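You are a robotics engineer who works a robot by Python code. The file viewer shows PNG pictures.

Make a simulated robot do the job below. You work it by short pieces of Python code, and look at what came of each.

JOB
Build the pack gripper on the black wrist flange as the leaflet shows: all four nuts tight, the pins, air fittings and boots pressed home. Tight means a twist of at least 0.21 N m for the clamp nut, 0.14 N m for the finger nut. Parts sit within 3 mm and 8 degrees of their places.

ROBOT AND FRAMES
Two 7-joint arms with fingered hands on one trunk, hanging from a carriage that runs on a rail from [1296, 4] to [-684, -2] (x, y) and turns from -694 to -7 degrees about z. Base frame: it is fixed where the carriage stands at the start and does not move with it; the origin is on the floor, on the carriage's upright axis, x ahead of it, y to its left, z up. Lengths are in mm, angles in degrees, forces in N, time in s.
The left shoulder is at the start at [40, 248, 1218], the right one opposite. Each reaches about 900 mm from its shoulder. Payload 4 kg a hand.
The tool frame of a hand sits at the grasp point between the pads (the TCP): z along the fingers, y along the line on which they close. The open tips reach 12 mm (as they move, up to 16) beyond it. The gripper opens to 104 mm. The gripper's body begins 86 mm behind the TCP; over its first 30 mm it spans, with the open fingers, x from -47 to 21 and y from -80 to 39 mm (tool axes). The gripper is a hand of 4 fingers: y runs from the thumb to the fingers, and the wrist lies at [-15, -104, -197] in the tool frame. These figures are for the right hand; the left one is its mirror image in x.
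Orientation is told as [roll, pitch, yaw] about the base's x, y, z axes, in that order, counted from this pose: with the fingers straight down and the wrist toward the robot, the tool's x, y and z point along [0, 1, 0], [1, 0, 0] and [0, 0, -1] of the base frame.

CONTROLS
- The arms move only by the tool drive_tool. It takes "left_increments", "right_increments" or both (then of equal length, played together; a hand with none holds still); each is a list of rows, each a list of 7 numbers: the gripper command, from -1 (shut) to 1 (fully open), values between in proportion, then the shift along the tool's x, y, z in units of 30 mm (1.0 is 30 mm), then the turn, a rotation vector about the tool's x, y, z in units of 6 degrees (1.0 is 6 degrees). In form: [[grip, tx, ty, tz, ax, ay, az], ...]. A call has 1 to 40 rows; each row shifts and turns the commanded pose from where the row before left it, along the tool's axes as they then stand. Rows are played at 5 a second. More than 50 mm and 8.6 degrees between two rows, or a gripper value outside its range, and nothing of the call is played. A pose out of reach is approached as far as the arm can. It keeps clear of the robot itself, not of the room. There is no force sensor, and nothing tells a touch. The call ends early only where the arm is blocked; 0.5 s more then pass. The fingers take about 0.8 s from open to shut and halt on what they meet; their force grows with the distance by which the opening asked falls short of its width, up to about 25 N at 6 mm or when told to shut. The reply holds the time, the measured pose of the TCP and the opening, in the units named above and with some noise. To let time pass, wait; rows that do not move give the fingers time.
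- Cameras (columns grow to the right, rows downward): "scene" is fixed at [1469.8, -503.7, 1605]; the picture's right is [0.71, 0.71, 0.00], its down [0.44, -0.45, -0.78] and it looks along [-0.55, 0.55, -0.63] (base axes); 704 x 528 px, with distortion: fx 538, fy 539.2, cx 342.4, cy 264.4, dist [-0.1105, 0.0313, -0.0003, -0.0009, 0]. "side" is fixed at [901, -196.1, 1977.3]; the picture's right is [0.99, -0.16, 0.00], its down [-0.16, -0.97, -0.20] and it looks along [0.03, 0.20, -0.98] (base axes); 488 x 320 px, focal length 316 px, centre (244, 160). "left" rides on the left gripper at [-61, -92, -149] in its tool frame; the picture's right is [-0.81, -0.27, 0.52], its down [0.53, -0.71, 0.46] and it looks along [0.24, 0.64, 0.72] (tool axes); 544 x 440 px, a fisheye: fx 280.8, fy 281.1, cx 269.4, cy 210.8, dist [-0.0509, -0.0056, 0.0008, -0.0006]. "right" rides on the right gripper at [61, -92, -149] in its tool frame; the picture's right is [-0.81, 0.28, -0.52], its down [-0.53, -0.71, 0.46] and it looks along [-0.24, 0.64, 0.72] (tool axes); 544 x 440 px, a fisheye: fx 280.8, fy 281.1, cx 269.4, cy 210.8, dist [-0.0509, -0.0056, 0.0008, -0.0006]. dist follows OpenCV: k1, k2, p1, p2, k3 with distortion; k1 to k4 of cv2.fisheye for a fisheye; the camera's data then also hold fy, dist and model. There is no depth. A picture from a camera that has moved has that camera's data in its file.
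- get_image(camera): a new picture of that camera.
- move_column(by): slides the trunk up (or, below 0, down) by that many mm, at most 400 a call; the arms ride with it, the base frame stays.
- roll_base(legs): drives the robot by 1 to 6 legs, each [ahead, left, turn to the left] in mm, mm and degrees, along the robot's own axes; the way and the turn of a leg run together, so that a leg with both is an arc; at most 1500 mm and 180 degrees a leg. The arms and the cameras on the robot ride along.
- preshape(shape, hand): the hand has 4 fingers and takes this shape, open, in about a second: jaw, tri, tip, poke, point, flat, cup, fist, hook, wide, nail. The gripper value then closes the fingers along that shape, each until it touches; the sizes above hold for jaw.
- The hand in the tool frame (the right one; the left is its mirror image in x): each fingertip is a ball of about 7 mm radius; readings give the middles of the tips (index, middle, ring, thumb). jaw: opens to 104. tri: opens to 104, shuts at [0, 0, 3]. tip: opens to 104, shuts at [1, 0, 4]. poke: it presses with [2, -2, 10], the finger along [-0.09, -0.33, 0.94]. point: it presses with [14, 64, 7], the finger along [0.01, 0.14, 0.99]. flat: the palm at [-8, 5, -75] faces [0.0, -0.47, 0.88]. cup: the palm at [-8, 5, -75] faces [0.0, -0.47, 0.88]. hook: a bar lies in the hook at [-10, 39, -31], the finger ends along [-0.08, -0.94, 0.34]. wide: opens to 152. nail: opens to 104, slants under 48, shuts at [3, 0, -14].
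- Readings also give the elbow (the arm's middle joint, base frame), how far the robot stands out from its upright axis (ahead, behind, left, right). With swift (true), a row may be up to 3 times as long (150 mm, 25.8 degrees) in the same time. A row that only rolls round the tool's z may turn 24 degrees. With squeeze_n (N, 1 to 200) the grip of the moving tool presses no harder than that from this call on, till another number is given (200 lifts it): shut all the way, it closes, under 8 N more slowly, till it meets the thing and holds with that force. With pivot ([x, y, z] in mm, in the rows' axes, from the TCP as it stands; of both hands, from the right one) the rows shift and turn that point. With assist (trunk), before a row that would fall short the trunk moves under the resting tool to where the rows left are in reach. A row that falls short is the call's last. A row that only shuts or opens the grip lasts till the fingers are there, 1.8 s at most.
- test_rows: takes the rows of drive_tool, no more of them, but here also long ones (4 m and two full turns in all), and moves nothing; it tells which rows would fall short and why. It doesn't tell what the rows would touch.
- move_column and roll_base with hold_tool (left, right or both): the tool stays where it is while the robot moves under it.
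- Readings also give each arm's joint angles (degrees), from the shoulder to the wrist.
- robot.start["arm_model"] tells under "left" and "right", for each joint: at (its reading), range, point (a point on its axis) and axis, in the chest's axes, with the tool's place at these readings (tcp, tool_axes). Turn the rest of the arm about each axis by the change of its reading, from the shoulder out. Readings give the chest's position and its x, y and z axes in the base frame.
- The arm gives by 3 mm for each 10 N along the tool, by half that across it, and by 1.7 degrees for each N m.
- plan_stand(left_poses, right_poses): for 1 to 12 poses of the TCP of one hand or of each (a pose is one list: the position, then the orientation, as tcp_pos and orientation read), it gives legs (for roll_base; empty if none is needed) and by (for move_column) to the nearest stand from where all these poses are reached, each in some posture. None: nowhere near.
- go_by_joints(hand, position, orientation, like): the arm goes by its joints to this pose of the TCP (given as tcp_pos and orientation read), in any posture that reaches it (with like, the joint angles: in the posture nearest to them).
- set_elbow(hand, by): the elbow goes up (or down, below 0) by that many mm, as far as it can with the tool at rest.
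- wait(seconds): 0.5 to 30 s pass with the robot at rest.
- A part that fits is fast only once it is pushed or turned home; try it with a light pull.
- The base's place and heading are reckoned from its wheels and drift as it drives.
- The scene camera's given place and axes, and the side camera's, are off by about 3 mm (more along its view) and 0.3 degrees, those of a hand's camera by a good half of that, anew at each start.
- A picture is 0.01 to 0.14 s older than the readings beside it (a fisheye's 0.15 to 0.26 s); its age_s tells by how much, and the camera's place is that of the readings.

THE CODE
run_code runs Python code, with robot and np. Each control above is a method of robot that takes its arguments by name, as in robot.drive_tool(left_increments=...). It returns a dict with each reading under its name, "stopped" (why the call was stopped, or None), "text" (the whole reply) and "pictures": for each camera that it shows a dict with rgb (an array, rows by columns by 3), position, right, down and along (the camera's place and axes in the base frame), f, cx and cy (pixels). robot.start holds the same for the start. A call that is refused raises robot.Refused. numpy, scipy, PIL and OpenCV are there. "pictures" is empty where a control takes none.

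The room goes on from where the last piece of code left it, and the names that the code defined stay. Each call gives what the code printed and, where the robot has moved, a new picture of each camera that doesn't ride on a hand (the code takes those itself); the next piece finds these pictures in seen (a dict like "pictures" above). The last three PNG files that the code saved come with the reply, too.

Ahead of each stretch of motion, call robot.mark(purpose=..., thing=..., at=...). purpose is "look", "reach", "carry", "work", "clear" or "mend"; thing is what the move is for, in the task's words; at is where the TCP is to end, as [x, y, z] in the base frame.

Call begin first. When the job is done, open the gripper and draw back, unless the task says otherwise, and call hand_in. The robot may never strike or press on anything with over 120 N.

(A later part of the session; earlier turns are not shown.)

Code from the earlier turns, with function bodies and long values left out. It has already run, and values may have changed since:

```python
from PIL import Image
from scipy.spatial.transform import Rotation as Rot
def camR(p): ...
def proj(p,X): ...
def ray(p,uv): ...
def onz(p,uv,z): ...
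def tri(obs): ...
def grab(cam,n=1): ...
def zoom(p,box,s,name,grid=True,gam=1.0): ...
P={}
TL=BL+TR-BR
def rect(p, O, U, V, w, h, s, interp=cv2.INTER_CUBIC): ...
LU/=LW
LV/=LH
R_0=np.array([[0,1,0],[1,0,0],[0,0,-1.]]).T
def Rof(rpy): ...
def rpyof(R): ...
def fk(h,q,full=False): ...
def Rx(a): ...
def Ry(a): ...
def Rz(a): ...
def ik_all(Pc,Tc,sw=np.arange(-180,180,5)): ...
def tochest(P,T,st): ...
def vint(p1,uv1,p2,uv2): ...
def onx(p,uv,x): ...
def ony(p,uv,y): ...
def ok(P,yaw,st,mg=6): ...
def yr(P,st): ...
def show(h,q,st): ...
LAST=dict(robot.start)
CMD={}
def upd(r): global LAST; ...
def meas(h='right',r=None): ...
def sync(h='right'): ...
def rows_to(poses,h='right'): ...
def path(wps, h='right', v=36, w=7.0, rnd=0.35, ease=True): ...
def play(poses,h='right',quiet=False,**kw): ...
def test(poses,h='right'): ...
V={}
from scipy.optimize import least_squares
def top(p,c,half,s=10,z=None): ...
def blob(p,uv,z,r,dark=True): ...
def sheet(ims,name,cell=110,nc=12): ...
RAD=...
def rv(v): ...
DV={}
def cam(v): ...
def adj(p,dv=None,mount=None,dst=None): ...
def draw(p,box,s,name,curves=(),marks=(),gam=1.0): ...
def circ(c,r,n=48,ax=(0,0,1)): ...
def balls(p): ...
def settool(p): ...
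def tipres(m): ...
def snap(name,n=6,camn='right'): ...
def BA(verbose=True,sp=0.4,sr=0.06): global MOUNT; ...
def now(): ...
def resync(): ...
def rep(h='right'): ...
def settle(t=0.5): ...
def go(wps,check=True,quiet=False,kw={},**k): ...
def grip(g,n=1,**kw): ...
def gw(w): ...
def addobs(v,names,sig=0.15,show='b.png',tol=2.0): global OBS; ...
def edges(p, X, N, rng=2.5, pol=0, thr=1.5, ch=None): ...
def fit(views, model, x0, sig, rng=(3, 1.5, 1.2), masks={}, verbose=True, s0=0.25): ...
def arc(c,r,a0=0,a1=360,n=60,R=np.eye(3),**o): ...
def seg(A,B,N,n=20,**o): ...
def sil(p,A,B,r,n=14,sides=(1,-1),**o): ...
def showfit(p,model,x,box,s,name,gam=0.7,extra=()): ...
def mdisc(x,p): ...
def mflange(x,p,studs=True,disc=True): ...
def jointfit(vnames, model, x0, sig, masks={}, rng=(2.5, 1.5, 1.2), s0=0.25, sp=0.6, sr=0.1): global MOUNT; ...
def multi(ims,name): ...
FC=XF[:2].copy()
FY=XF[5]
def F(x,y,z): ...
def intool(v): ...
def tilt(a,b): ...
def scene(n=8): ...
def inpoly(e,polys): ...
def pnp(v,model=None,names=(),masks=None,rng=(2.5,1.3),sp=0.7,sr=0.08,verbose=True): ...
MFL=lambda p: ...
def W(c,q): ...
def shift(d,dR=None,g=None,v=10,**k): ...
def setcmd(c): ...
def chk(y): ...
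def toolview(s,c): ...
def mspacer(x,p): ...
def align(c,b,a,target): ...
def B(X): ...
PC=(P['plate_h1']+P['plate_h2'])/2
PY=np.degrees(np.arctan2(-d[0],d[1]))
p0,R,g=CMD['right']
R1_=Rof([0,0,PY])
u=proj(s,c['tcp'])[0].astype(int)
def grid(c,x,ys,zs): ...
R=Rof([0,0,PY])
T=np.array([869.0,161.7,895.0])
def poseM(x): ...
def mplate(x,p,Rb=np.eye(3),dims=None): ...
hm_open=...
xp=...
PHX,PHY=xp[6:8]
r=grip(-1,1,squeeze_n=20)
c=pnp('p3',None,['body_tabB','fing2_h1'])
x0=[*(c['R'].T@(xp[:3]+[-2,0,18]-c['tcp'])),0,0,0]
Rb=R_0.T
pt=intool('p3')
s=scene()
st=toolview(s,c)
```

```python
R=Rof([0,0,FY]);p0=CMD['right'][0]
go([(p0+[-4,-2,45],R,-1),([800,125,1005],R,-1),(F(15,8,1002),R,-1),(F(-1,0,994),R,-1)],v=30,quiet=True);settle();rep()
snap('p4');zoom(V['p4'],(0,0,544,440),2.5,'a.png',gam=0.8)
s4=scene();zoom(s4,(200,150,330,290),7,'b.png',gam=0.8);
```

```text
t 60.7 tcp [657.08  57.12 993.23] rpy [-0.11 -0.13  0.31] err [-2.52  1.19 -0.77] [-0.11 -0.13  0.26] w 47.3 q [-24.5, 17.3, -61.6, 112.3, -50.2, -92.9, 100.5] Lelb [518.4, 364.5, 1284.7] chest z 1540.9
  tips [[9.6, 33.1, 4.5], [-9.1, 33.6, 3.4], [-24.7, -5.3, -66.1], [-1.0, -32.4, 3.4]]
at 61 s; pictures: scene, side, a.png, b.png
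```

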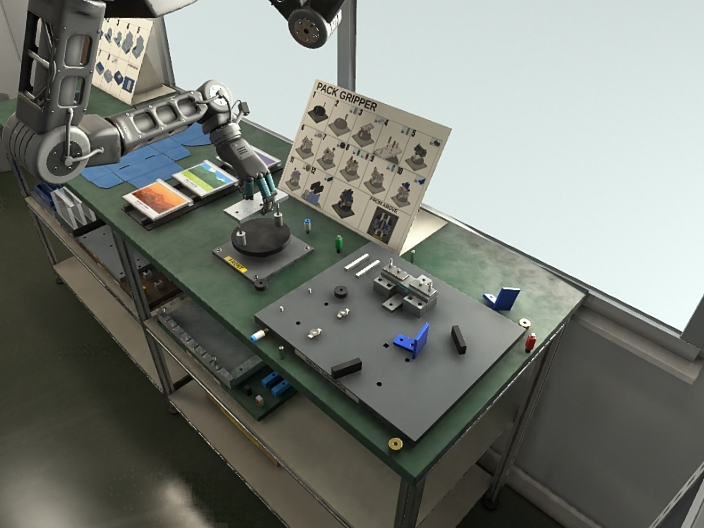

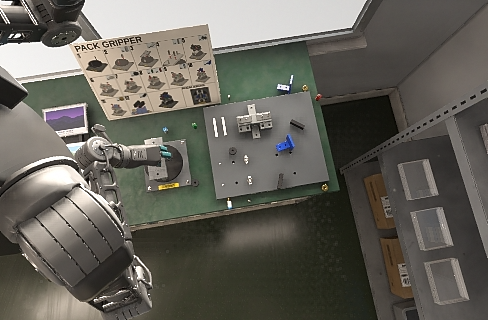

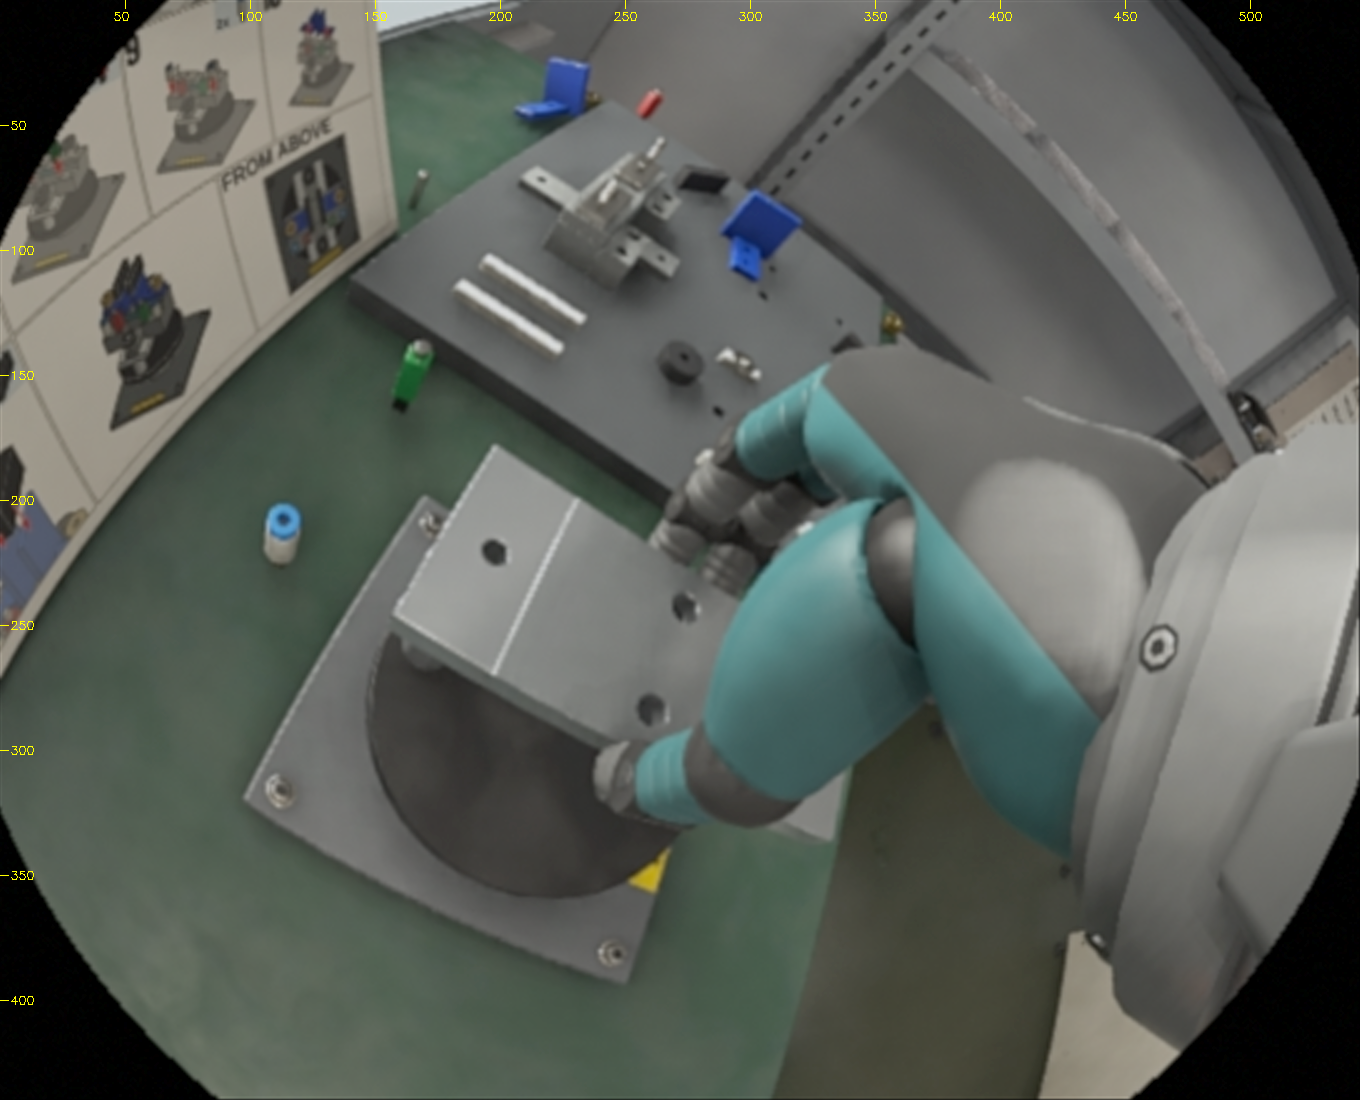

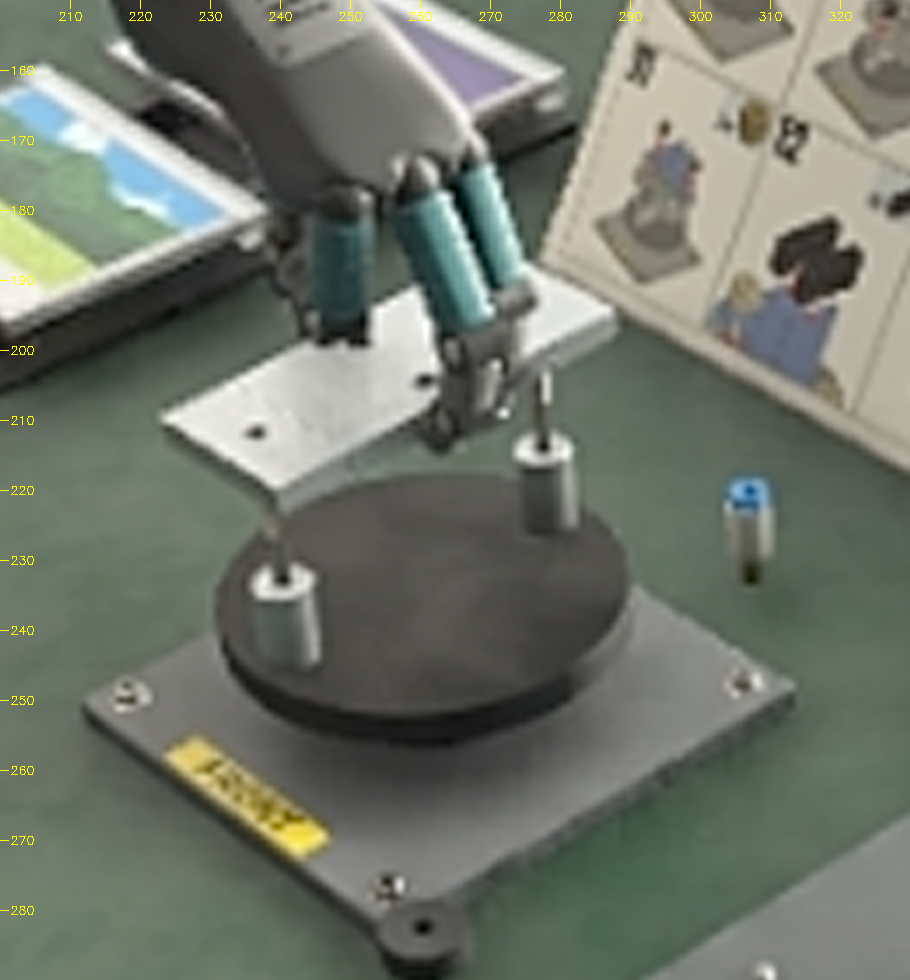

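```python
from scipy.sparse import lil_matrix
def hitbox(o,X,c,M,h):
    # does the segment from camera o to points X pass through the box (centre c, axes M, half sizes h)
    a=(o-c)@M;b=(X-c)@M;d=b-a;d[np.abs(d)<1e-9]=1e-9;t1=(-np.array(h)-a)/d;t2=(np.array(h)-a)/d
    tn=np.minimum(t1,t2).max(1);tf=np.maximum(t1,t2).min(1);return (tn<tf)&(tf>0)&(tn<0.985)
def hitcyl(o,X,c,r,z0,z1):
    m=np.zeros(len(X),bool)
    for z in np.linspace(z0,z1,8):
        t=(z-o[2])/(X[:,2]-o[2]);Q=o+t[:,None]*(X-o);m|=(t<0.995)&(np.hypot(Q[:,0]-c[0],Q[:,1]-c[1])<r)
    return m
# x: cx,cy,zt,r,th,yaw,hx,hy,zb,sp,rs,near inset, disc near inset, label x0,x1,y0,y1
def mfl2(x,p):
    cx,cy,zt,r,th,yaw,hx,hy,zb,sp,rs,ni,di,lx0,lx1,ly0,ly1=x;M=Rz(yaw);c=np.array([cx,cy,0]);out=[];o=p.get('o0',p['position'])
    v=o-[660.6,55.9,0];az=np.degrees(np.arctan2(v[1],v[0]));d=np.hypot(v[0],v[1]);ha=np.degrees(np.arccos(min(66/d,1)))
    out.append(arc(c+[0,0,zt],r,az+ha+5,az+355-ha,70))
    if ha>15: out.append(arc(c+[0,0,zt-th],r-di,az-ha+5,az+ha-5,30,pol=1))
    for a,b,N in(((-1,-1),(1,-1),(0,-1,0)),((1,-1),(1,1),(1,0,0)),((1,1),(-1,1),(0,1,0)),((-1,1),(-1,-1),(-1,0,0))):
        near=(v[:2]@np.array(N[:2]))>(80 if N[0] else 85)+10;i=np.array(N)*(ni if near else 0)
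        A=c+M@([a[0]*hx,a[1]*hy,zb]-i);B_=c+M@([b[0]*hx,b[1]*hy,zb]-i)
        out.append(seg(A+0.04*(B_-A),B_+0.04*(A-B_),M@N,36,ch=(-0.5,0,-0.5),thr=4))
    for a,b,N,n in(((lx0,ly0),(lx1,ly0),(0,-1,0),20),((lx1,ly0),(lx1,ly1),(1,0,0),7),((lx1,ly1),(lx0,ly1),(0,1,0),20),((lx0,ly1),(lx0,ly0),(-1,0,0),7)):
        A=c+M@[*a,zb+0.3];B_=c+M@[*b,zb+0.3];out.append(seg(A+0.12*(B_-A),B_+0.12*(A-B_),M@N,n,ch=(-0.5,-0.5,1),thr=12))
    for s in(-1,1):
        b=c+M@[0,s*sp,0];out+=sil(p,b+[0,0,zt+4],b+[0,0,zt+26],rs,10,pol=1)
    return out
def occl(o,X,j,stage,boxes=()):
    m=np.zeros(len(X),bool)
    if X[:,2].mean()<880: m|=hitcyl(o,X,FC,68.5,898,913)
    if stage>=1: m|=hitcyl(o,X,F(0,52,0),11,912,941)|(np.hypot(*(X[:,:2]-F(0,52,0)[:2]).T)<8)
    if stage>=2: m|=hitcyl(o,X,F(0,-52,0),11,912,941)|(np.hypot(*(X[:,:2]-F(0,-52,0)[:2]).T)<8)
    for s in(-1,1):
        if np.hypot(*(X[:,:2].mean(0)-F(0,s*52,0)[:2]))>8: m|=hitcyl(o,X,F(0,s*52,0),6,915,975)
    if stage<7: m|=hitcyl(o,X,P['nut1'],15,860,877)
    for b in boxes: m|=hitbox(o,X,*b)
    return m
hand_closed=[(236,262),(245,225),(262,190),(330,135),(544,160),(544,440),(430,440),(425,350),(370,280),(312,316),(258,309),(240,296)]
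VI={'S':(0,[],[]),'R1':(0,[],[]),'h1':(0,[hand_closed],[]),'h2':(0,[hand_closed],[]),'h4':(0,[hand_closed],[]),'g3':(1,[hm_open],[]),'h5':(1,[hand_closed],[]),'h7':(1,[hand_closed],[]),
 'p4':(2,[hm_open],[(F(-2,1,989),np.eye(3),(32,70,9))])}
VP={'S':['hole1','hole2','nut1','nut2','body_tabB','body_tabF','fing1_h1'],'R1':['hole1','hole2','nut1','nut2','body_tabF','body_tabB'],'h1':['hole1','hole2','nut1','nut2'],'h2':['hole1','hole2','nut1','nut2'],'h4':['hole1','hole2','nut1','nut2'],'g3':['nut1'],'h5':['hole1','nut1'],'h7':['hole1','nut1'],'p4':['hole2','nut2','body_tabB','body_tabF','fing1_h1']}
def getE(p,model,rg,masks,occ):
    E=[]
    for j,(X,N,o) in enumerate(model(p)):
        e,n,okk=edges(p,X,N,rg,**o);okk&=~inpoly(e,masks)&~occ(p['position'],X,j)
        if 'tcp' in p: okk&=np.hypot(e[:,0]-269,e[:,1]-211)<280
        E.append((e,n,okk))
    return E
def getP(p,names,rg,masks):
    PT=[]
    for k in names:
        u0=proj(p,P[k])[0]
        if 'tcp' in p and(not(5<u0[0]<539 and 5<u0[1]<435) or inpoly([u0],masks)[0]): continue
        u,r_,_=blob(p,u0,P[k][2],RAD[k]);u,r_,_=blob(p,u,P[k][2],RAD[k])
        if np.abs(u-u0).max()<rg+0.5: PT.append((k,u))
    return PT
def rob(a,s,k=1.5,w=1): a=a/s;return w*a/(1+(a/k)**2)**0.35
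lab=[onz(cam('g3'),u,870.5)-F(0,0,0) for u in((53.7,169),(147,182),(148,165),(57.7,154))];print(lab)
X2=np.array([660.6,55.9,911.8,65.8,12,0.06,80,85,870.2,52,2.35,0.3,0,-35,35,-82,-68.]);X2[13:17]=[(lab[0][0]+lab[3][0])/2,(lab[1][0]+lab[2][0])/2,(lab[0][1]+lab[1][1])/2,(lab[2][1]+lab[3][1])/2]
SG=np.array([3,3,3,2,1,1,2,2,2,0.1,0.3,1,0.5,2,2,2,2]);X20=X2.copy();vn=list(VI);DV.setdefault('p4',np.array([1,-0.5,-0.5,0,0,0.]))
for rg in(2.5,1.3):
    EE={};PP={};O0={}
    for v in vn:
        p=cam(v);O0[v]=p['position'];EE[v]=getE(p,lambda p:mfl2(X2,p),rg,VI[v][1],lambda o,X,j:occl(o,X,j,VI[v][0],VI[v][2]));PP[v]=getP(p,VP[v],rg,VI[v][1])
    def fv(v,y,d,raw=False):
        c=adj(V[v],d);c['o0']=O0[v];a=[((proj(c,X)-e)*n).sum(1)[okk] for (X,_,_),(e,n,okk) in zip(mfl2(y,c),EE[v])];b=np.concatenate([proj(c,P[k])[0]-u for k,u in PP[v]]+[np.zeros(0)])
        if raw: return a,b
        pr=(d-DS0)/np.array([.5,.5,.5,.03,.03,.03]) if v=='S' else (d-[0.5,0,-0.7,-0.05,0,0])/np.array([1,1,1,.08,.08,.08])
        return np.concatenate([rob(np.concatenate(a),0.25,w=0.5),rob(b,0.2,2.5),pr])
    DS0=DV['S'].copy() if rg>2 else DS0
    def f(x): return np.concatenate([fv(v,x[:17],x[17+6*i:23+6*i]) for i,v in enumerate(vn)]+[(x[:17]-X20)/SG])
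    x=np.concatenate([X2]+[DV[v] for v in vn]);ln=[len(fv(v,X2,DV[v])) for v in vn];Sp=lil_matrix((sum(ln)+17,len(x)));Sp[:,:17]=1
    for i in range(len(vn)): Sp[sum(ln[:i]):sum(ln[:i+1]),17+6*i:23+6*i]=1
    from scipy.optimize._numdiff import approx_derivative
    s=least_squares(f,x,jac=lambda x:approx_derivative(f,x,method='2-point',abs_step=1e-5,sparsity=Sp).toarray(),max_nfev=25);X2=s.x[:17]
    for i,v in enumerate(vn): DV[v]=s.x[17+6*i:23+6*i]
print(X2)
for v in vn:
    a,b=fv(v,X2,DV[v],True);print(v,DV[v],[(len(q),round(float(np.median(q)),2)) if len(q)>3 else '' for q in a],b.round(1))
```

```text
[array([-34.43, -82.56, 870.5 ]), array([ 35.64, -83.05, 870.5 ]), array([ 35.26, -68.83, 870.5 ]), array([-34.88, -70.03, 870.5 ])]
[660.51  55.95 912.7   65.26  12.25   0.14  79.52  84.35 870.62  52.05   2.42  -0.25  -0.48 -35.03  35.07 -83.09 -69.31]
S [ 2.02  0.9   2.74  0.14 -0.08  0.05] [(61, 0.05), (29, 0.01), (36, 0.24), (32, -0.28), (17, -0.07), (10, 0.04), (20, -0.13), (7, -0.01), (20, -0.33), (7, -0.14), (9, 0.43), (10, -0.46), (10, 0.05), (10, 0.07)] [ 0.1  0.1  0.1 -0.1  0.1  0.1  0.   0.1 -0.  -0.   0.1  0.  -0.   0.1]
R1 [-0.04  0.34  1.   -0.06 -0.12 -0.02] [(64, -0.08), (30, -0.07), (36, 0.18), (18, 0.05), (19, -0.18), (36, -0.05), (20, -0.2), (7, 0.03), (20, -0.22), (7, 0.07), (10, -0.02), (10, 0.31), (10, -0.08), (10, 0.24)] [ 0.  -0.1  0.1 -0.   0.2 -0.   0.1 -0.   0.2  0.1 -0.1 -0.3]
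h1 [ 0.67 -0.05 -0.76 -0.17 -0.   -0.03] [(50, 0.06), (30, 0.0), (30, 0.65), (7, -0.13), (28, -0.46), (36, -0.01), (20, -0.1), '', '', (7, -0.08), (10, -0.03), (10, 1.25), (10, -0.03), (10, 0.14)] [-0.1  0.1  0.   0.1 -0.   0.   0.1  0. ]
h2 [ 0.46  0.05 -1.87 -0.19  0.02  0.04] [(50, 0.03), (30, -0.03), (29, 0.67), (6, 0.09), (29, -0.36), (36, 0.04), (20, -0.1), '', '', (7, 0.04), (10, -0.12), (4, 1.26), (10, -0.04), (10, 0.24)] [-0.1 -0.1 -0.  -0.1  0.   0.1  0.   0.3]
h4 [ 0.75  1.2  -0.51 -0.19 -0.04 -0.01] [(49, 0.09), (30, -0.0), (28, 0.65), (6, 0.11), (27, -0.51), (36, -0.02), (20, -0.07), '', '', (7, 0.03), (9, -0.02), '', (10, -0.08), (10, 0.3)] [-0.1  0.  -0.   0.1  0.  -0.   0.1  0.2]
g3 [ 0.89 -2.15 -0.74 -0.08  0.05 -0.01] [(58, -0.1), (30, 0.01), (12, 0.56), (24, 0.32), '', (20, 0.38), (20, 0.25), (7, -0.03), (20, 0.16), (7, -0.03), (10, -0.45), (10, -0.22), '', ''] [-0.1 -0.2]
h5 [ 1.03  0.1  -1.95 -0.11 -0.01 -0.04] [(28, 0.16), (30, -0.08), (34, 0.35), (4, 0.04), (14, -0.12), (36, -0.17), (20, -0.0), (7, 0.15), (20, -0.06), (7, 0.02), (10, -0.14), (10, 0.34), '', ''] [-0.  -0.3 -0.3  0.5]
h7 [ 1.3  -0.46  0.11 -0.13 -0.03 -0.1 ] [(29, -0.09), (30, -0.03), (36, 0.49), '', (14, 0.03), (35, -0.13), (20, 0.11), (7, -0.02), (20, -0.07), (7, -0.07), (10, -0.15), (10, 0.5), '', ''] [ 0.  0. -0.  0.]
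p4 [ 1.25 -1.92 -0.96 -0.09 -0.14 -0.04] [(12, -0.57), (29, 0.26), (14, 0.16), '', (36, -0.18), (36, -0.08), '', '', '', (5, 0.11), '', '', '', ''] [-0.1  0.  -0.2 -0.3  0.  -0.4  0.1 -0.1  0.6  0.6]
at 61 s; pictures: none, as the robot has not moved
```

```python
def mfl2(x,p):
    cx,cy,zt,r,th,yaw,hx0,hx1,zb,sp,rs,hy0,di,lx0,lx1,ly0,ly1,hy1=x;M=Rz(yaw);c=np.array([cx,cy,0]);out=[];o=p.get('o0',p['position'])
    v=o-[660.6,55.9,0];az=np.degrees(np.arctan2(v[1],v[0]));d=np.hypot(v[0],v[1]);ha=np.degrees(np.arccos(min(66/d,1)))
    out.append(arc(c+[0,0,zt],r,az+ha+5,az+355-ha,70))
    if ha>15: out.append(arc(c+[0,0,zt-th],r-di,az-ha+5,az+ha-5,30,pol=1))
    for a,b,N in(((hx0,hy0),(hx1,hy0),(0,-1,0)),((hx1,hy0),(hx1,hy1),(1,0,0)),((hx1,hy1),(hx0,hy1),(0,1,0)),((hx0,hy1),(hx0,hy0),(-1,0,0))):
        A=c+M@[*a,zb];B_=c+M@[*b,zb];out.append(seg(A+0.04*(B_-A),B_+0.04*(A-B_),M@N,36,ch=(-0.5,0,-0.5),thr=4))
    for a,b,N,n in(((lx0,ly0),(lx1,ly0),(0,-1,0),20),((lx1,ly0),(lx1,ly1),(1,0,0),7),((lx1,ly1),(lx0,ly1),(0,1,0),20),((lx0,ly1),(lx0,ly0),(-1,0,0),7)):
        A=c+M@[*a,zb+0.3];B_=c+M@[*b,zb+0.3];out.append(seg(A+0.12*(B_-A),B_+0.12*(A-B_),M@N,n,ch=(-0.5,-0.5,1),thr=12))
    for s in(-1,1):
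        b=c+M@[0,s*sp,0];out+=sil(p,b+[0,0,zt+4],b+[0,0,zt+26],rs,10,pol=1)
    return out
X2=np.array([660.5,55.95,912.3,65.5,12,0.14,-79.7,79.7,870.4,52,2.4,-84,0,-35,35,-83,-69.3,85]);SG=np.array([3,3,3,2,1,1,1,1,2,0.1,0.3,1,0.3,2,2,2,2,1]);X20=X2.copy();nm=18
for rg in(1.8,1.3):
    EE={};PP={};O0={}
    for v in vn:
        p=cam(v);O0[v]=p['position'];EE[v]=getE(p,lambda p:mfl2(X2,p),rg,VI[v][1],lambda o,X,j:occl(o,X,j,VI[v][0],VI[v][2]));PP[v]=getP(p,VP[v],rg,VI[v][1])
    def f(x): return np.concatenate([fv(v,x[:nm],x[nm+6*i:nm+6+6*i]) for i,v in enumerate(vn)]+[(x[:nm]-X20)/SG])
    x=np.concatenate([X2]+[DV[v] for v in vn]);ln=[len(fv(v,X2,DV[v])) for v in vn];Sp=lil_matrix((sum(ln)+nm,len(x)));Sp[:,:nm]=1
    for i in range(len(vn)): Sp[sum(ln[:i]):sum(ln[:i+1]),nm+6*i:nm+6+6*i]=1
    s=least_squares(f,x,jac=lambda x:approx_derivative(f,x,method='2-point',abs_step=1e-5,sparsity=Sp).toarray(),max_nfev=25);X2=s.x[:nm]
    for i,v in enumerate(vn): DV[v]=s.x[nm+6*i:nm+6+6*i]
print(X2)
for v in vn:
    a,b=fv(v,X2,DV[v],True);print(v,DV[v],[round(float(np.median(q)),2) if len(q)>3 else '' for q in a])
FC=X2[:2].copy();FY=X2[5]
c=cam('p4');s4=adj(dict(s4,**{k:V['S'][k] for k in('position','right','down','along')}),DV['S'])
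sm=[[(238,170),(255,170),(254,201),(243,201)],[(256,175),(278,175),(278,200),(273,212),(262,216),(260,200)]]
print(c['tcp'],rpyof(c['R']))
xw=fit([c,s4],mplate,[*W(c,[0,0.6,-1.2]),0,0,0.3],[3,3,2,2,2,2],masks={0:[hm_open],1:sm},rng=(3,1.5,1.2))
multi([showfit(c,mplate,xw,(140,160,350,350),4.5,'a.png',0.8),showfit(s4,mplate,xw,(215,175,300,235),10,'a.png',0.8)],'a.png')
```

```text
[660.49  55.64 912.69  65.24  12.23   0.19 -79.68  79.58 870.25  52.07   2.33 -83.38  -0.4  -35.01  35.16 -82.77 -68.96  85.37]
S [ 1.98  0.93  2.71  0.15 -0.08  0.05] [0.03, 0.04, 0.01, -0.25, 0.08, -0.02, -0.05, 0.15, -0.4, -0.27, 0.38, -0.35, -0.11, 0.14]
R1 [ 0.08  0.21  0.9  -0.01 -0.1  -0.02] [-0.06, 0.01, -0.27, -0.04, -0.03, -0.05, -0.11, 0.03, -0.3, 0.09, 0.1, 0.08, -0.07, 0.14]
h1 [ 0.77 -0.33 -0.58 -0.04  0.01 -0.05] [0.08, 0.02, 0.09, -0.16, -0.03, 0.03, -0.13, '', '', -0.07, 0.11, 0.88, -0.01, -0.06]
h2 [ 0.56 -0.19 -1.63 -0.05  0.04  0.01] [-0.02, -0.02, 0.11, 0.08, -0.02, 0.06, -0.12, '', '', 0.04, 0.04, 1.07, -0.01, -0.0]
h4 [ 0.84  1.   -0.39 -0.07 -0.04 -0.03] [0.08, 0.04, 0.04, 0.0, -0.05, 0.04, -0.1, '', '', 0.04, 0.12, '', -0.09, 0.07]
g3 [ 1.06 -2.07 -0.88 -0.07  0.03  0.06] [-0.08, -0.01, 0.68, 0.3, '', 0.46, 0.31, 0.01, 0.09, -0.09, -0.64, -0.31, '', '']
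h5 [ 1.06 -0.12 -1.82 -0.03  0.02 -0.01] [-0.09, -0.02, -0.06, -0.17, 0.09, -0.19, -0.01, 0.11, -0.05, 0.04, -0.01, -0.01, '', '']
h7 [ 1.3  -0.69  0.33 -0.04 -0.01 -0.08] [-0.37, 0.03, 0.11, 0.11, 0.15, -0.16, 0.06, -0.09, -0.03, -0.04, -0.02, 0.14, '', '']
p4 [ 1.4  -1.61 -0.65 -0.01 -0.08 -0.11] [-0.05, -0.0, -0.2, '', -0.0, -0.07, '', '', '', 0.11, '', '', '', '']
[658.48  55.51 992.58] [-0.12 -0.21  0.21]
fit [657.08  55.37 994.97   0.78  -0.28   1.15] sd [0.09 0.07 0.12 0.15 0.21 0.1 ] n [8, 22, 20, 23, 16, 0, 16, 16, 20, 25, 12, 20, 0, 16, 7, 0] med|r| [0.23, 0.12, 0.25, 0.08, 0.18, None, 0.3, 0.51, 0.07, 0.03, 0.06, 0.12, None, 0.05, 0.2, None]
at 61 s; pictures: a.png
```

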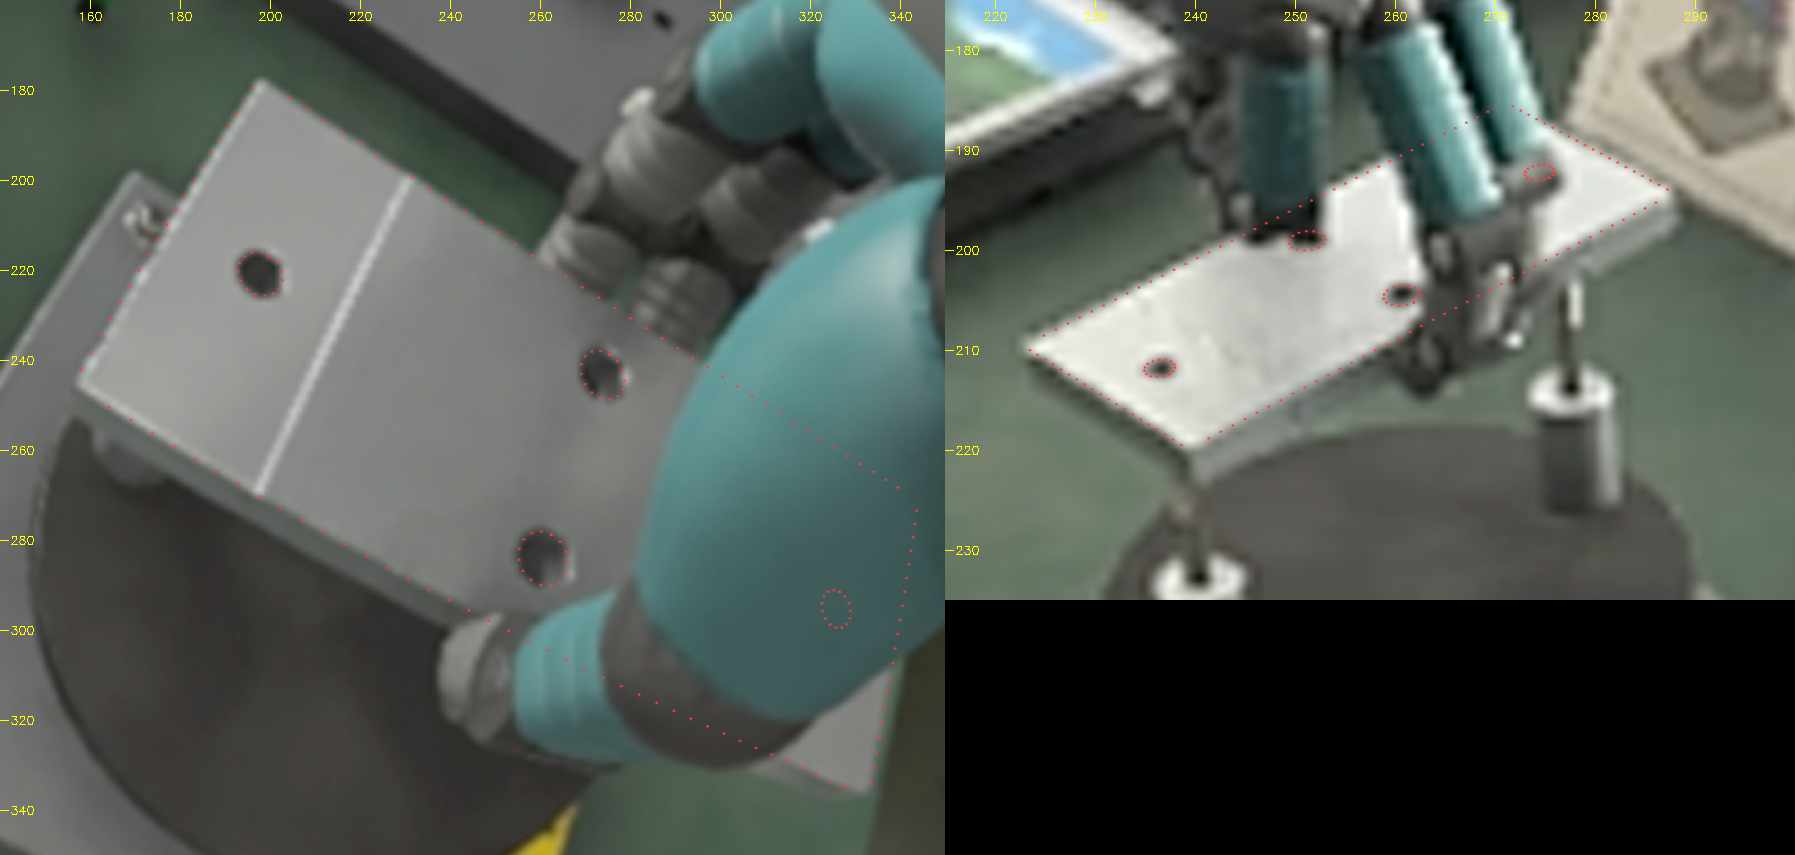

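```python
def pnp(v,names=(),masks=None,stage=2,boxes=(),rng=(2.5,1.3),sp=1.0,sr=0.08,verbose=True,model=None,extra=None):
    masks=[hm_open] if masks is None else masks
    dv=np.array([0.9,-0.5,-0.7,-0.04,0,0]);d0=dv.copy();p0=V[v]
    for rg in rng:
        p=adj(p0,dv);mm=(lambda p:mfl2(X2,p)) if model is None else model;S_=mm(p)
        E=[(X[okk],e[okk],n[okk]) for (X,_,_),(e,n,okk) in zip(S_,getE(p,mm,rg,masks,lambda o,X,j:occl(o,X,j,stage,boxes))) if okk.any()]
        if extra is not None:
            E+=[(X[okk],e[okk],n[okk]) for (X,_,_),(e,n,okk) in zip(extra(p),getE(p,extra,rg,masks,lambda o,X,j:np.zeros(len(X),bool))) if okk.any()]
        PT=getP(p,names,rg,masks)
        def f(d,raw=False):
            c=adj(p0,d);a=np.concatenate([((proj(c,X)-e)*n).sum(1) for X,e,n in E]+[np.zeros(0)]);b=np.concatenate([proj(c,P[k])[0]-u for k,u in PT]+[np.zeros(0)])
            if raw: return a,b
            return np.concatenate([rob(a,0.25,w=0.5),rob(b,0.2,2.5),(d-d0)/np.array([sp]*3+[sr]*3)])
        s=least_squares(f,dv);dv=s.x
    DV[v]=dv;a,b=f(dv,True);c=cam(v);sd=np.sqrt(np.diag(np.linalg.inv(s.jac.T@s.jac)))
    if verbose: print(v,'dv',dv,'sd',sd[:3],'edges',len(a),np.median(np.abs(a)).round(2) if len(a) else '','pts',{k:tuple(b[2*i:2*i+2].round(1).tolist()) for i,(k,u) in enumerate(PT)},'tcp',c['tcp'],'rpy',rpyof(c['R']))
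    return c
def retarget(c,xw,t,M):
    # tool pose that puts a held part (now at pose xw) at (t,M)
    t0,M0=poseM(xw);dR=M@M0.T;return t+dR@(c['tcp']-t0),dR@c['R']
def carrypose(c0,xw,c1):
    t0,M0=poseM(xw);dR=c1['R']@c0['R'].T;return np.r_[c1['tcp']+dR@(t0-c0['tcp']),np.degrees(Rot.from_matrix(dR@M0).as_rotvec())]
setcmd(c);T,R=retarget(c,xw,F(0,0,985.8),Rz(FY));go([(T,R,-1)],v=5,quiet=True);settle()
def mplatecheck(name,c0,xw0):
    snap(name);c=pnp(name,['hole2','nut2','body_tabB','body_tabF'],boxes=[(F(0,0,xw0[2]-12),np.eye(3),(32,70,14))])
    x0=carrypose(c0,xw0,c);s=scene();d=proj(s,c['tcp'])[0]-proj(s,cam('p4')['tcp'])[0]
    xw=fit([c,s],mplate,x0,[1,1,1,1,1,1],masks={0:[hm_open],1:[np.array(m)+d for m in sm]},rng=(1.5,1.2))
    t,M=poseM(xw);print('pred',x0,'hole errors',[t+M@[0,y,-10]-F(0,y,973.5) for y in(-52.05,52.05)])
    multi([showfit(c,mplate,xw,(140,160,350,350),4.5,'a.png',0.8),showfit(s,mplate,xw,(215,175,300,250),10,'a.png',0.8)],'a.png');return c,xw
c,xw=mplatecheck('p5',c,xw)
```

```text
p5 dv [ 1.59 -2.44 -0.89  0.01 -0.03 -0.12] sd [0.11 0.15 0.23] edges 130 0.11 pts {'hole2': (-0.1, 0.0), 'nut2': (-0.1, 0.1), 'body_tabB': (0.1, -0.2), 'body_tabF': (0.3, 0.2)} tcp [661.71  55.65 983.4 ] rpy [-0.85 -0.06 -0.98]
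fit [660.14  56.39 985.87   0.27  -0.23  -1.61] sd [0.09 0.07 0.11 0.14 0.19 0.11] n [9, 24, 20, 23, 16, 0, 16, 16, 20, 26, 13, 19, 0, 16, 7, 0] med|r| [0.17, 0.08, 0.25, 0.14, 0.2, None, 0.27, 0.41, 0.07, 0.07, 0.08, 0.07, None, 0.17, 0.16, None]
pred [660.32  55.56 985.79   0.05  -0.12  -0.04] hole errors [array([-1.94,  0.82,  2.12]), array([1.33, 0.78, 2.62])]
at 62 s; pictures: scene, side, a.png
```

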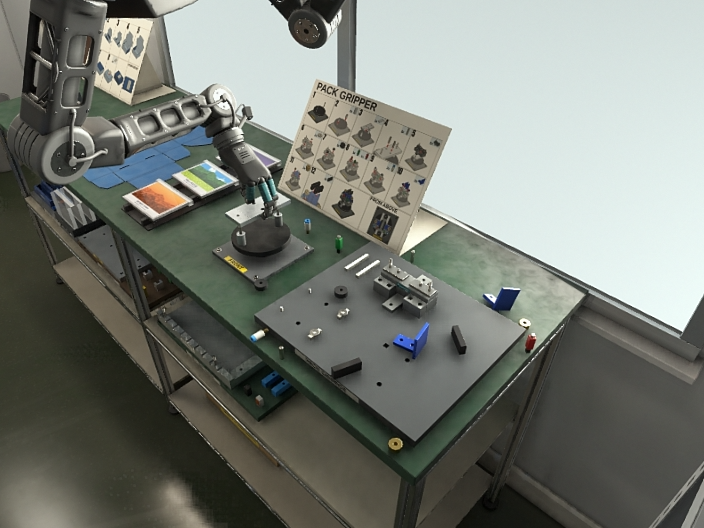

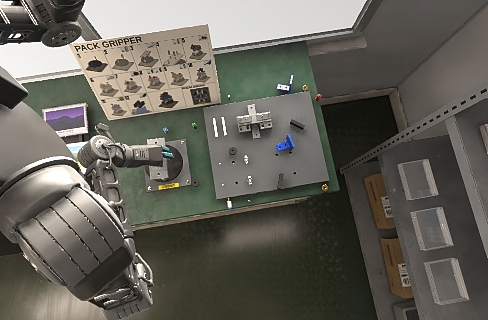

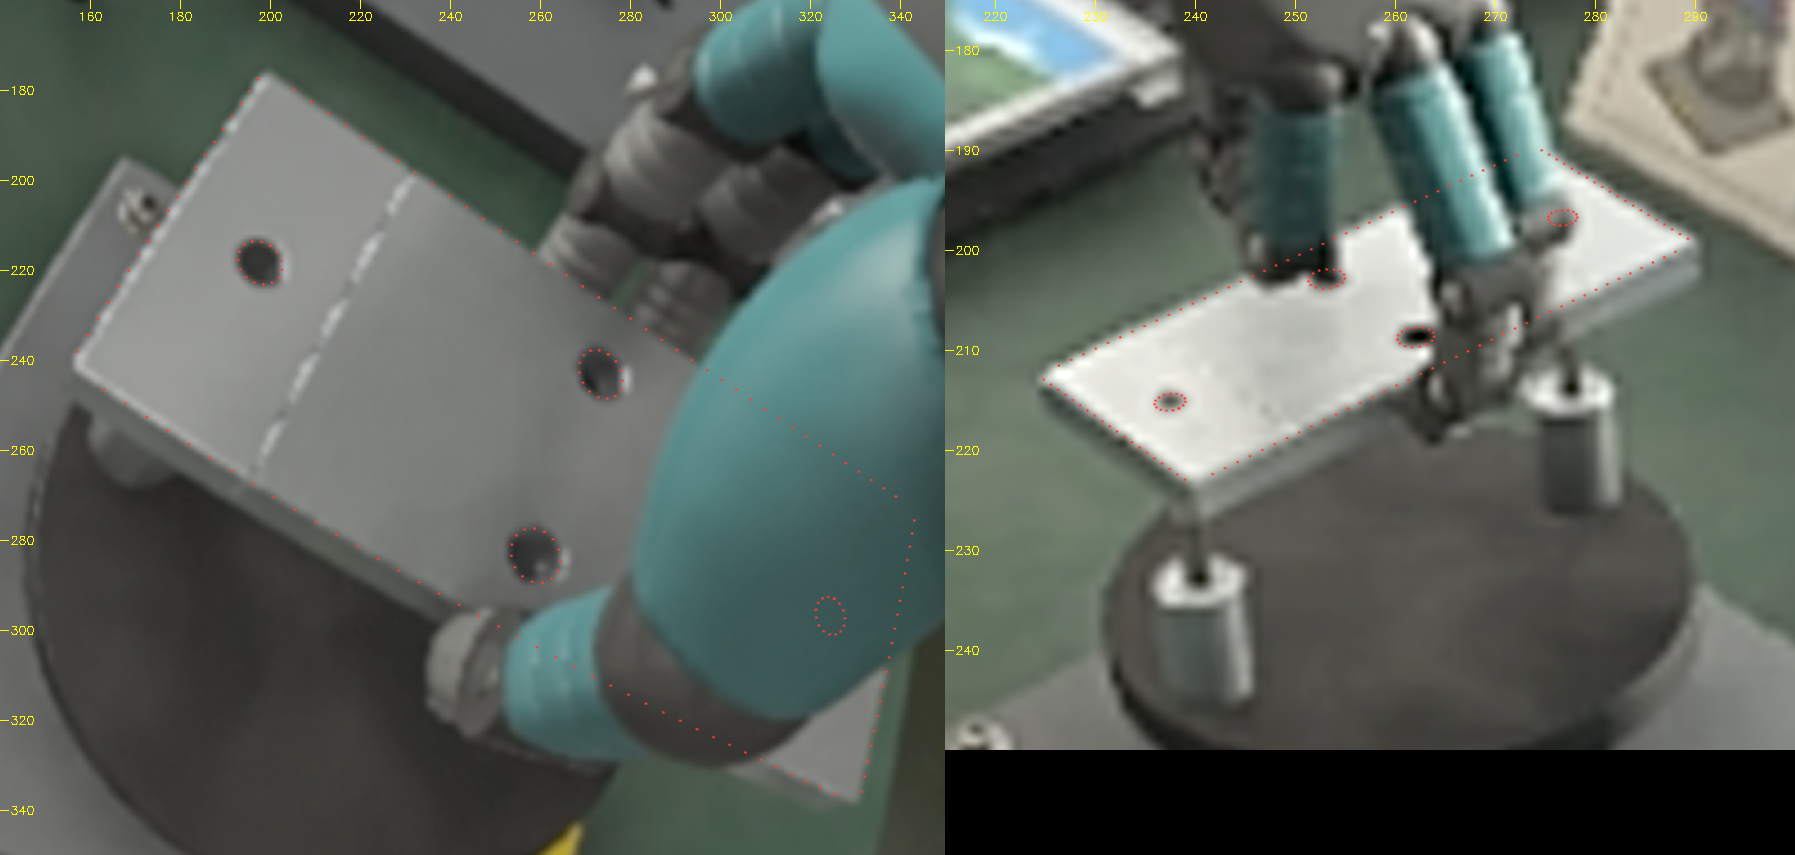

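```python
print(V['p4']['tips'],V['p5']['tips'])
setcmd(c);T,R=retarget(c,xw,F(0,0,985.0),Rz(FY));go([(T,R,-1)],v=1,w=0.9,quiet=True,check=False);settle();print(LAST['right_fingertips'])
c,xw=mplatecheck('p6',c,xw)
```

```text
[[9.6, 33.1, 4.5], [-9.1, 33.6, 3.4], [-24.7, -5.3, -66.1], [-1.0, -32.4, 3.4]] [[9.6, 33.1, 4.5], [-9.1, 33.6, 3.4], [-24.7, -5.3, -66.1], [1.1, -32.0, 2.3]]
[[9.6, 33.1, 4.5], [-9.1, 33.6, 3.4], [-24.7, -5.3, -66.1], [0.3, -31.7, 2.5]]
p6 dv [ 0.61 -1.86 -0.63 -0.   -0.   -0.12] sd [0.11 0.15 0.23] edges 131 0.13 pts {'hole2': (0.3, 0.2), 'nut2': (-0.2, 0.0), 'body_tabB': (-0.0, -0.3), 'body_tabF': (0.9, 0.4)} tcp [662.48  54.99 982.14] rpy [-1.14  0.29  0.81]
fit [660.84  55.48 984.81  -0.32   0.28   0.92] sd [0.09 0.08 0.12 0.15 0.2  0.11] n [8, 24, 19, 23, 16, 0, 16, 15, 20, 25, 12, 19, 0, 16, 7, 0] med|r| [0.46, 0.11, 0.43, 0.11, 0.08, None, 0.32, 0.41, 0.12, 0.06, 0.15, 0.04, None, 0.14, 0.1, None]
pred [660.91  55.7  984.62  -0.01   0.11   0.18] hole errors [array([ 0.96, -0.21,  1.59]), array([-0.37, -0.22,  1.02])]
at 64 s; pictures: scene, side, a.png
```

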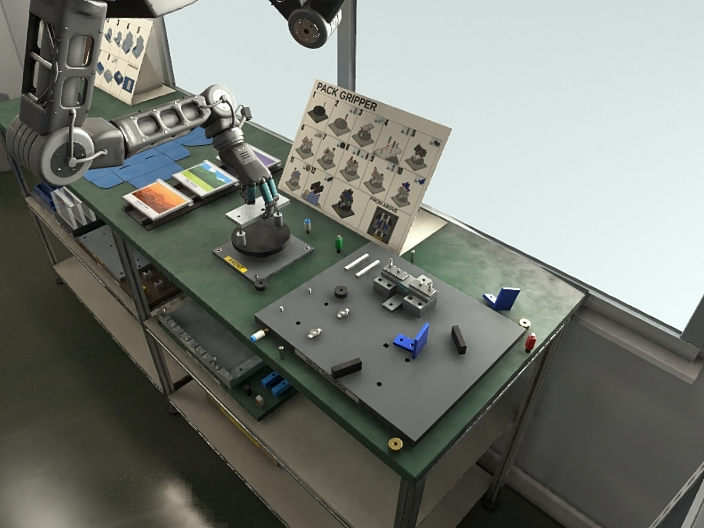

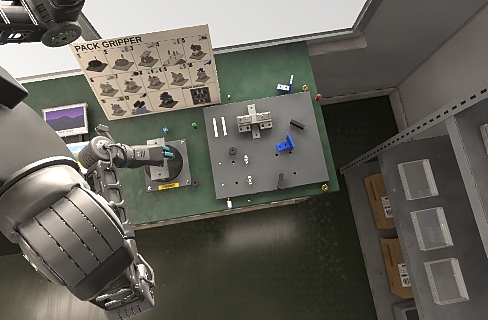

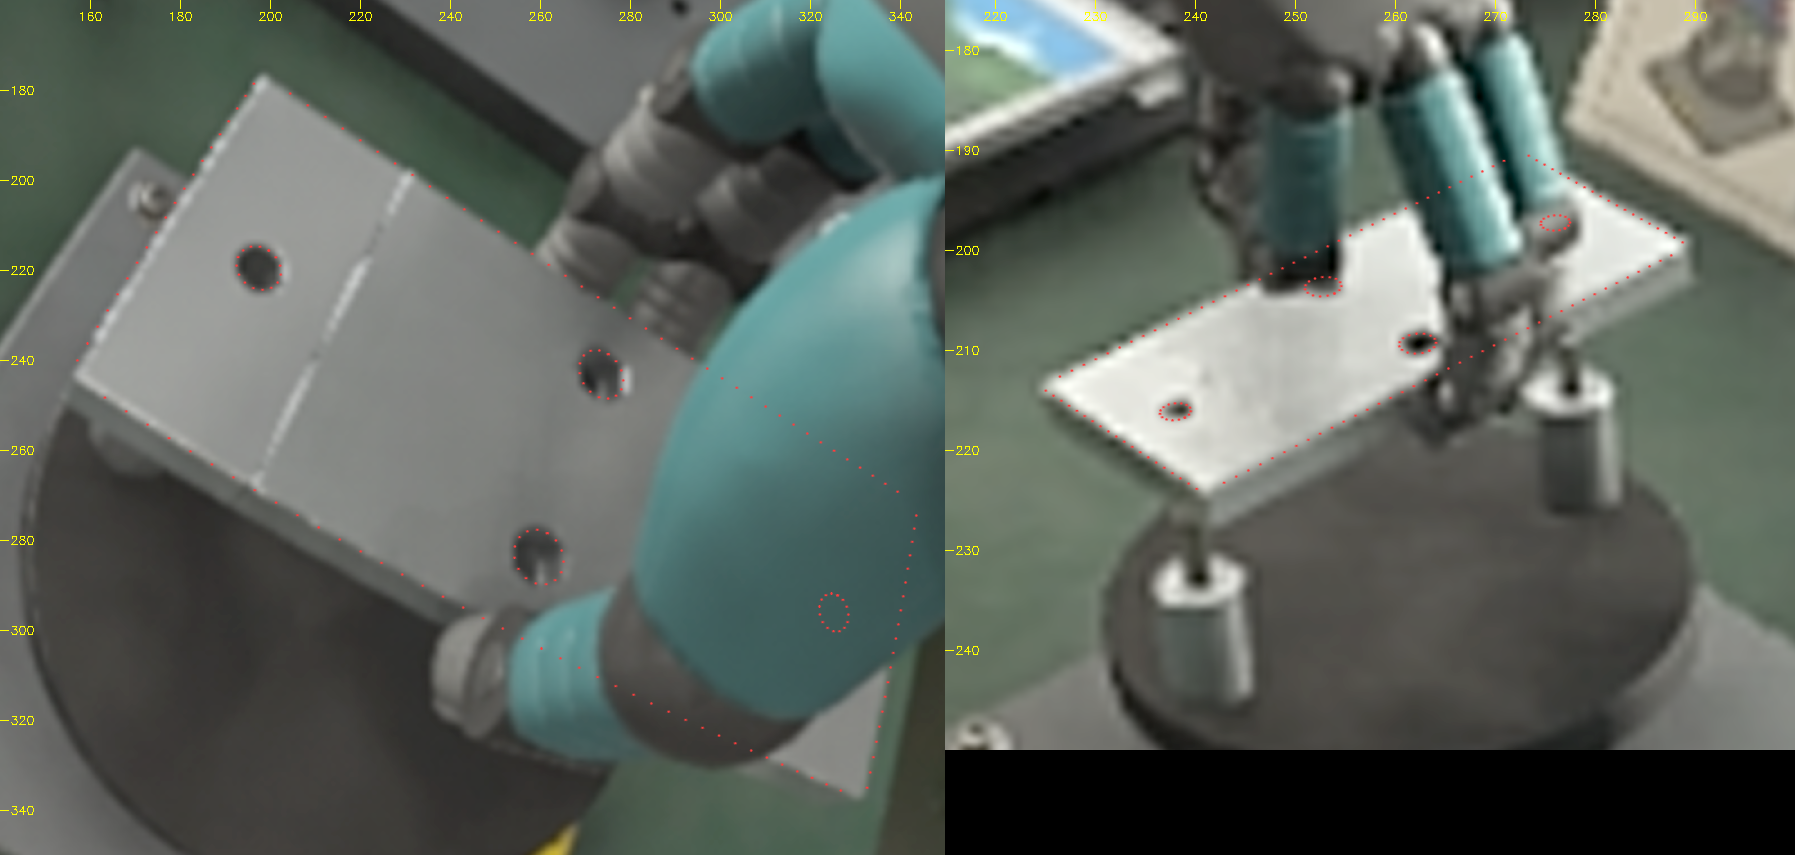

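```python
setcmd(c);T,R=retarget(c,xw,F(0,0,984.5),Rz(FY));
go([(T,R,-1),(T+[0,0,-5],R,-1)],v=1,w=0.9,quiet=True,check=False);settle();print(LAST['right_fingertips'])
c,xw=mplatecheck('p7',c,xw)
```

```text
[[9.6, 33.1, 4.5], [-9.1, 33.6, 3.4], [-24.7, -5.3, -66.1], [0.3, -31.7, 2.5]]
p7 dv [ 1.33 -1.46 -0.58  0.03 -0.07 -0.2 ] sd [0.11 0.15 0.22] edges 132 0.13 pts {'hole2': (0.2, 0.1), 'nut2': (-0.0, 0.2), 'body_tabB': (0.1, -0.4), 'body_tabF': (0.7, 0.8)} tcp [662.1   55.02 977.45] rpy [-0.8  -0.02  0.26]
fit [660.66  55.39 979.74   0.04  -0.16   0.41] sd [0.09 0.06 0.12 0.15 0.21 0.1 ] n [8, 24, 20, 23, 16, 0, 16, 14, 20, 25, 12, 19, 0, 16, 7, 0] med|r| [0.21, 0.12, 0.24, 0.11, 0.16, None, 0.31, 0.36, 0.06, 0.08, 0.09, 0.11, None, 0.05, 0.13, None]
pred [660.45  55.51 980.11   0.02  -0.03   0.37] hole errors [array([ 0.39, -0.24, -3.79]), array([-0.  , -0.24, -3.72])]
at 66 s; pictures: scene, side, a.png
```

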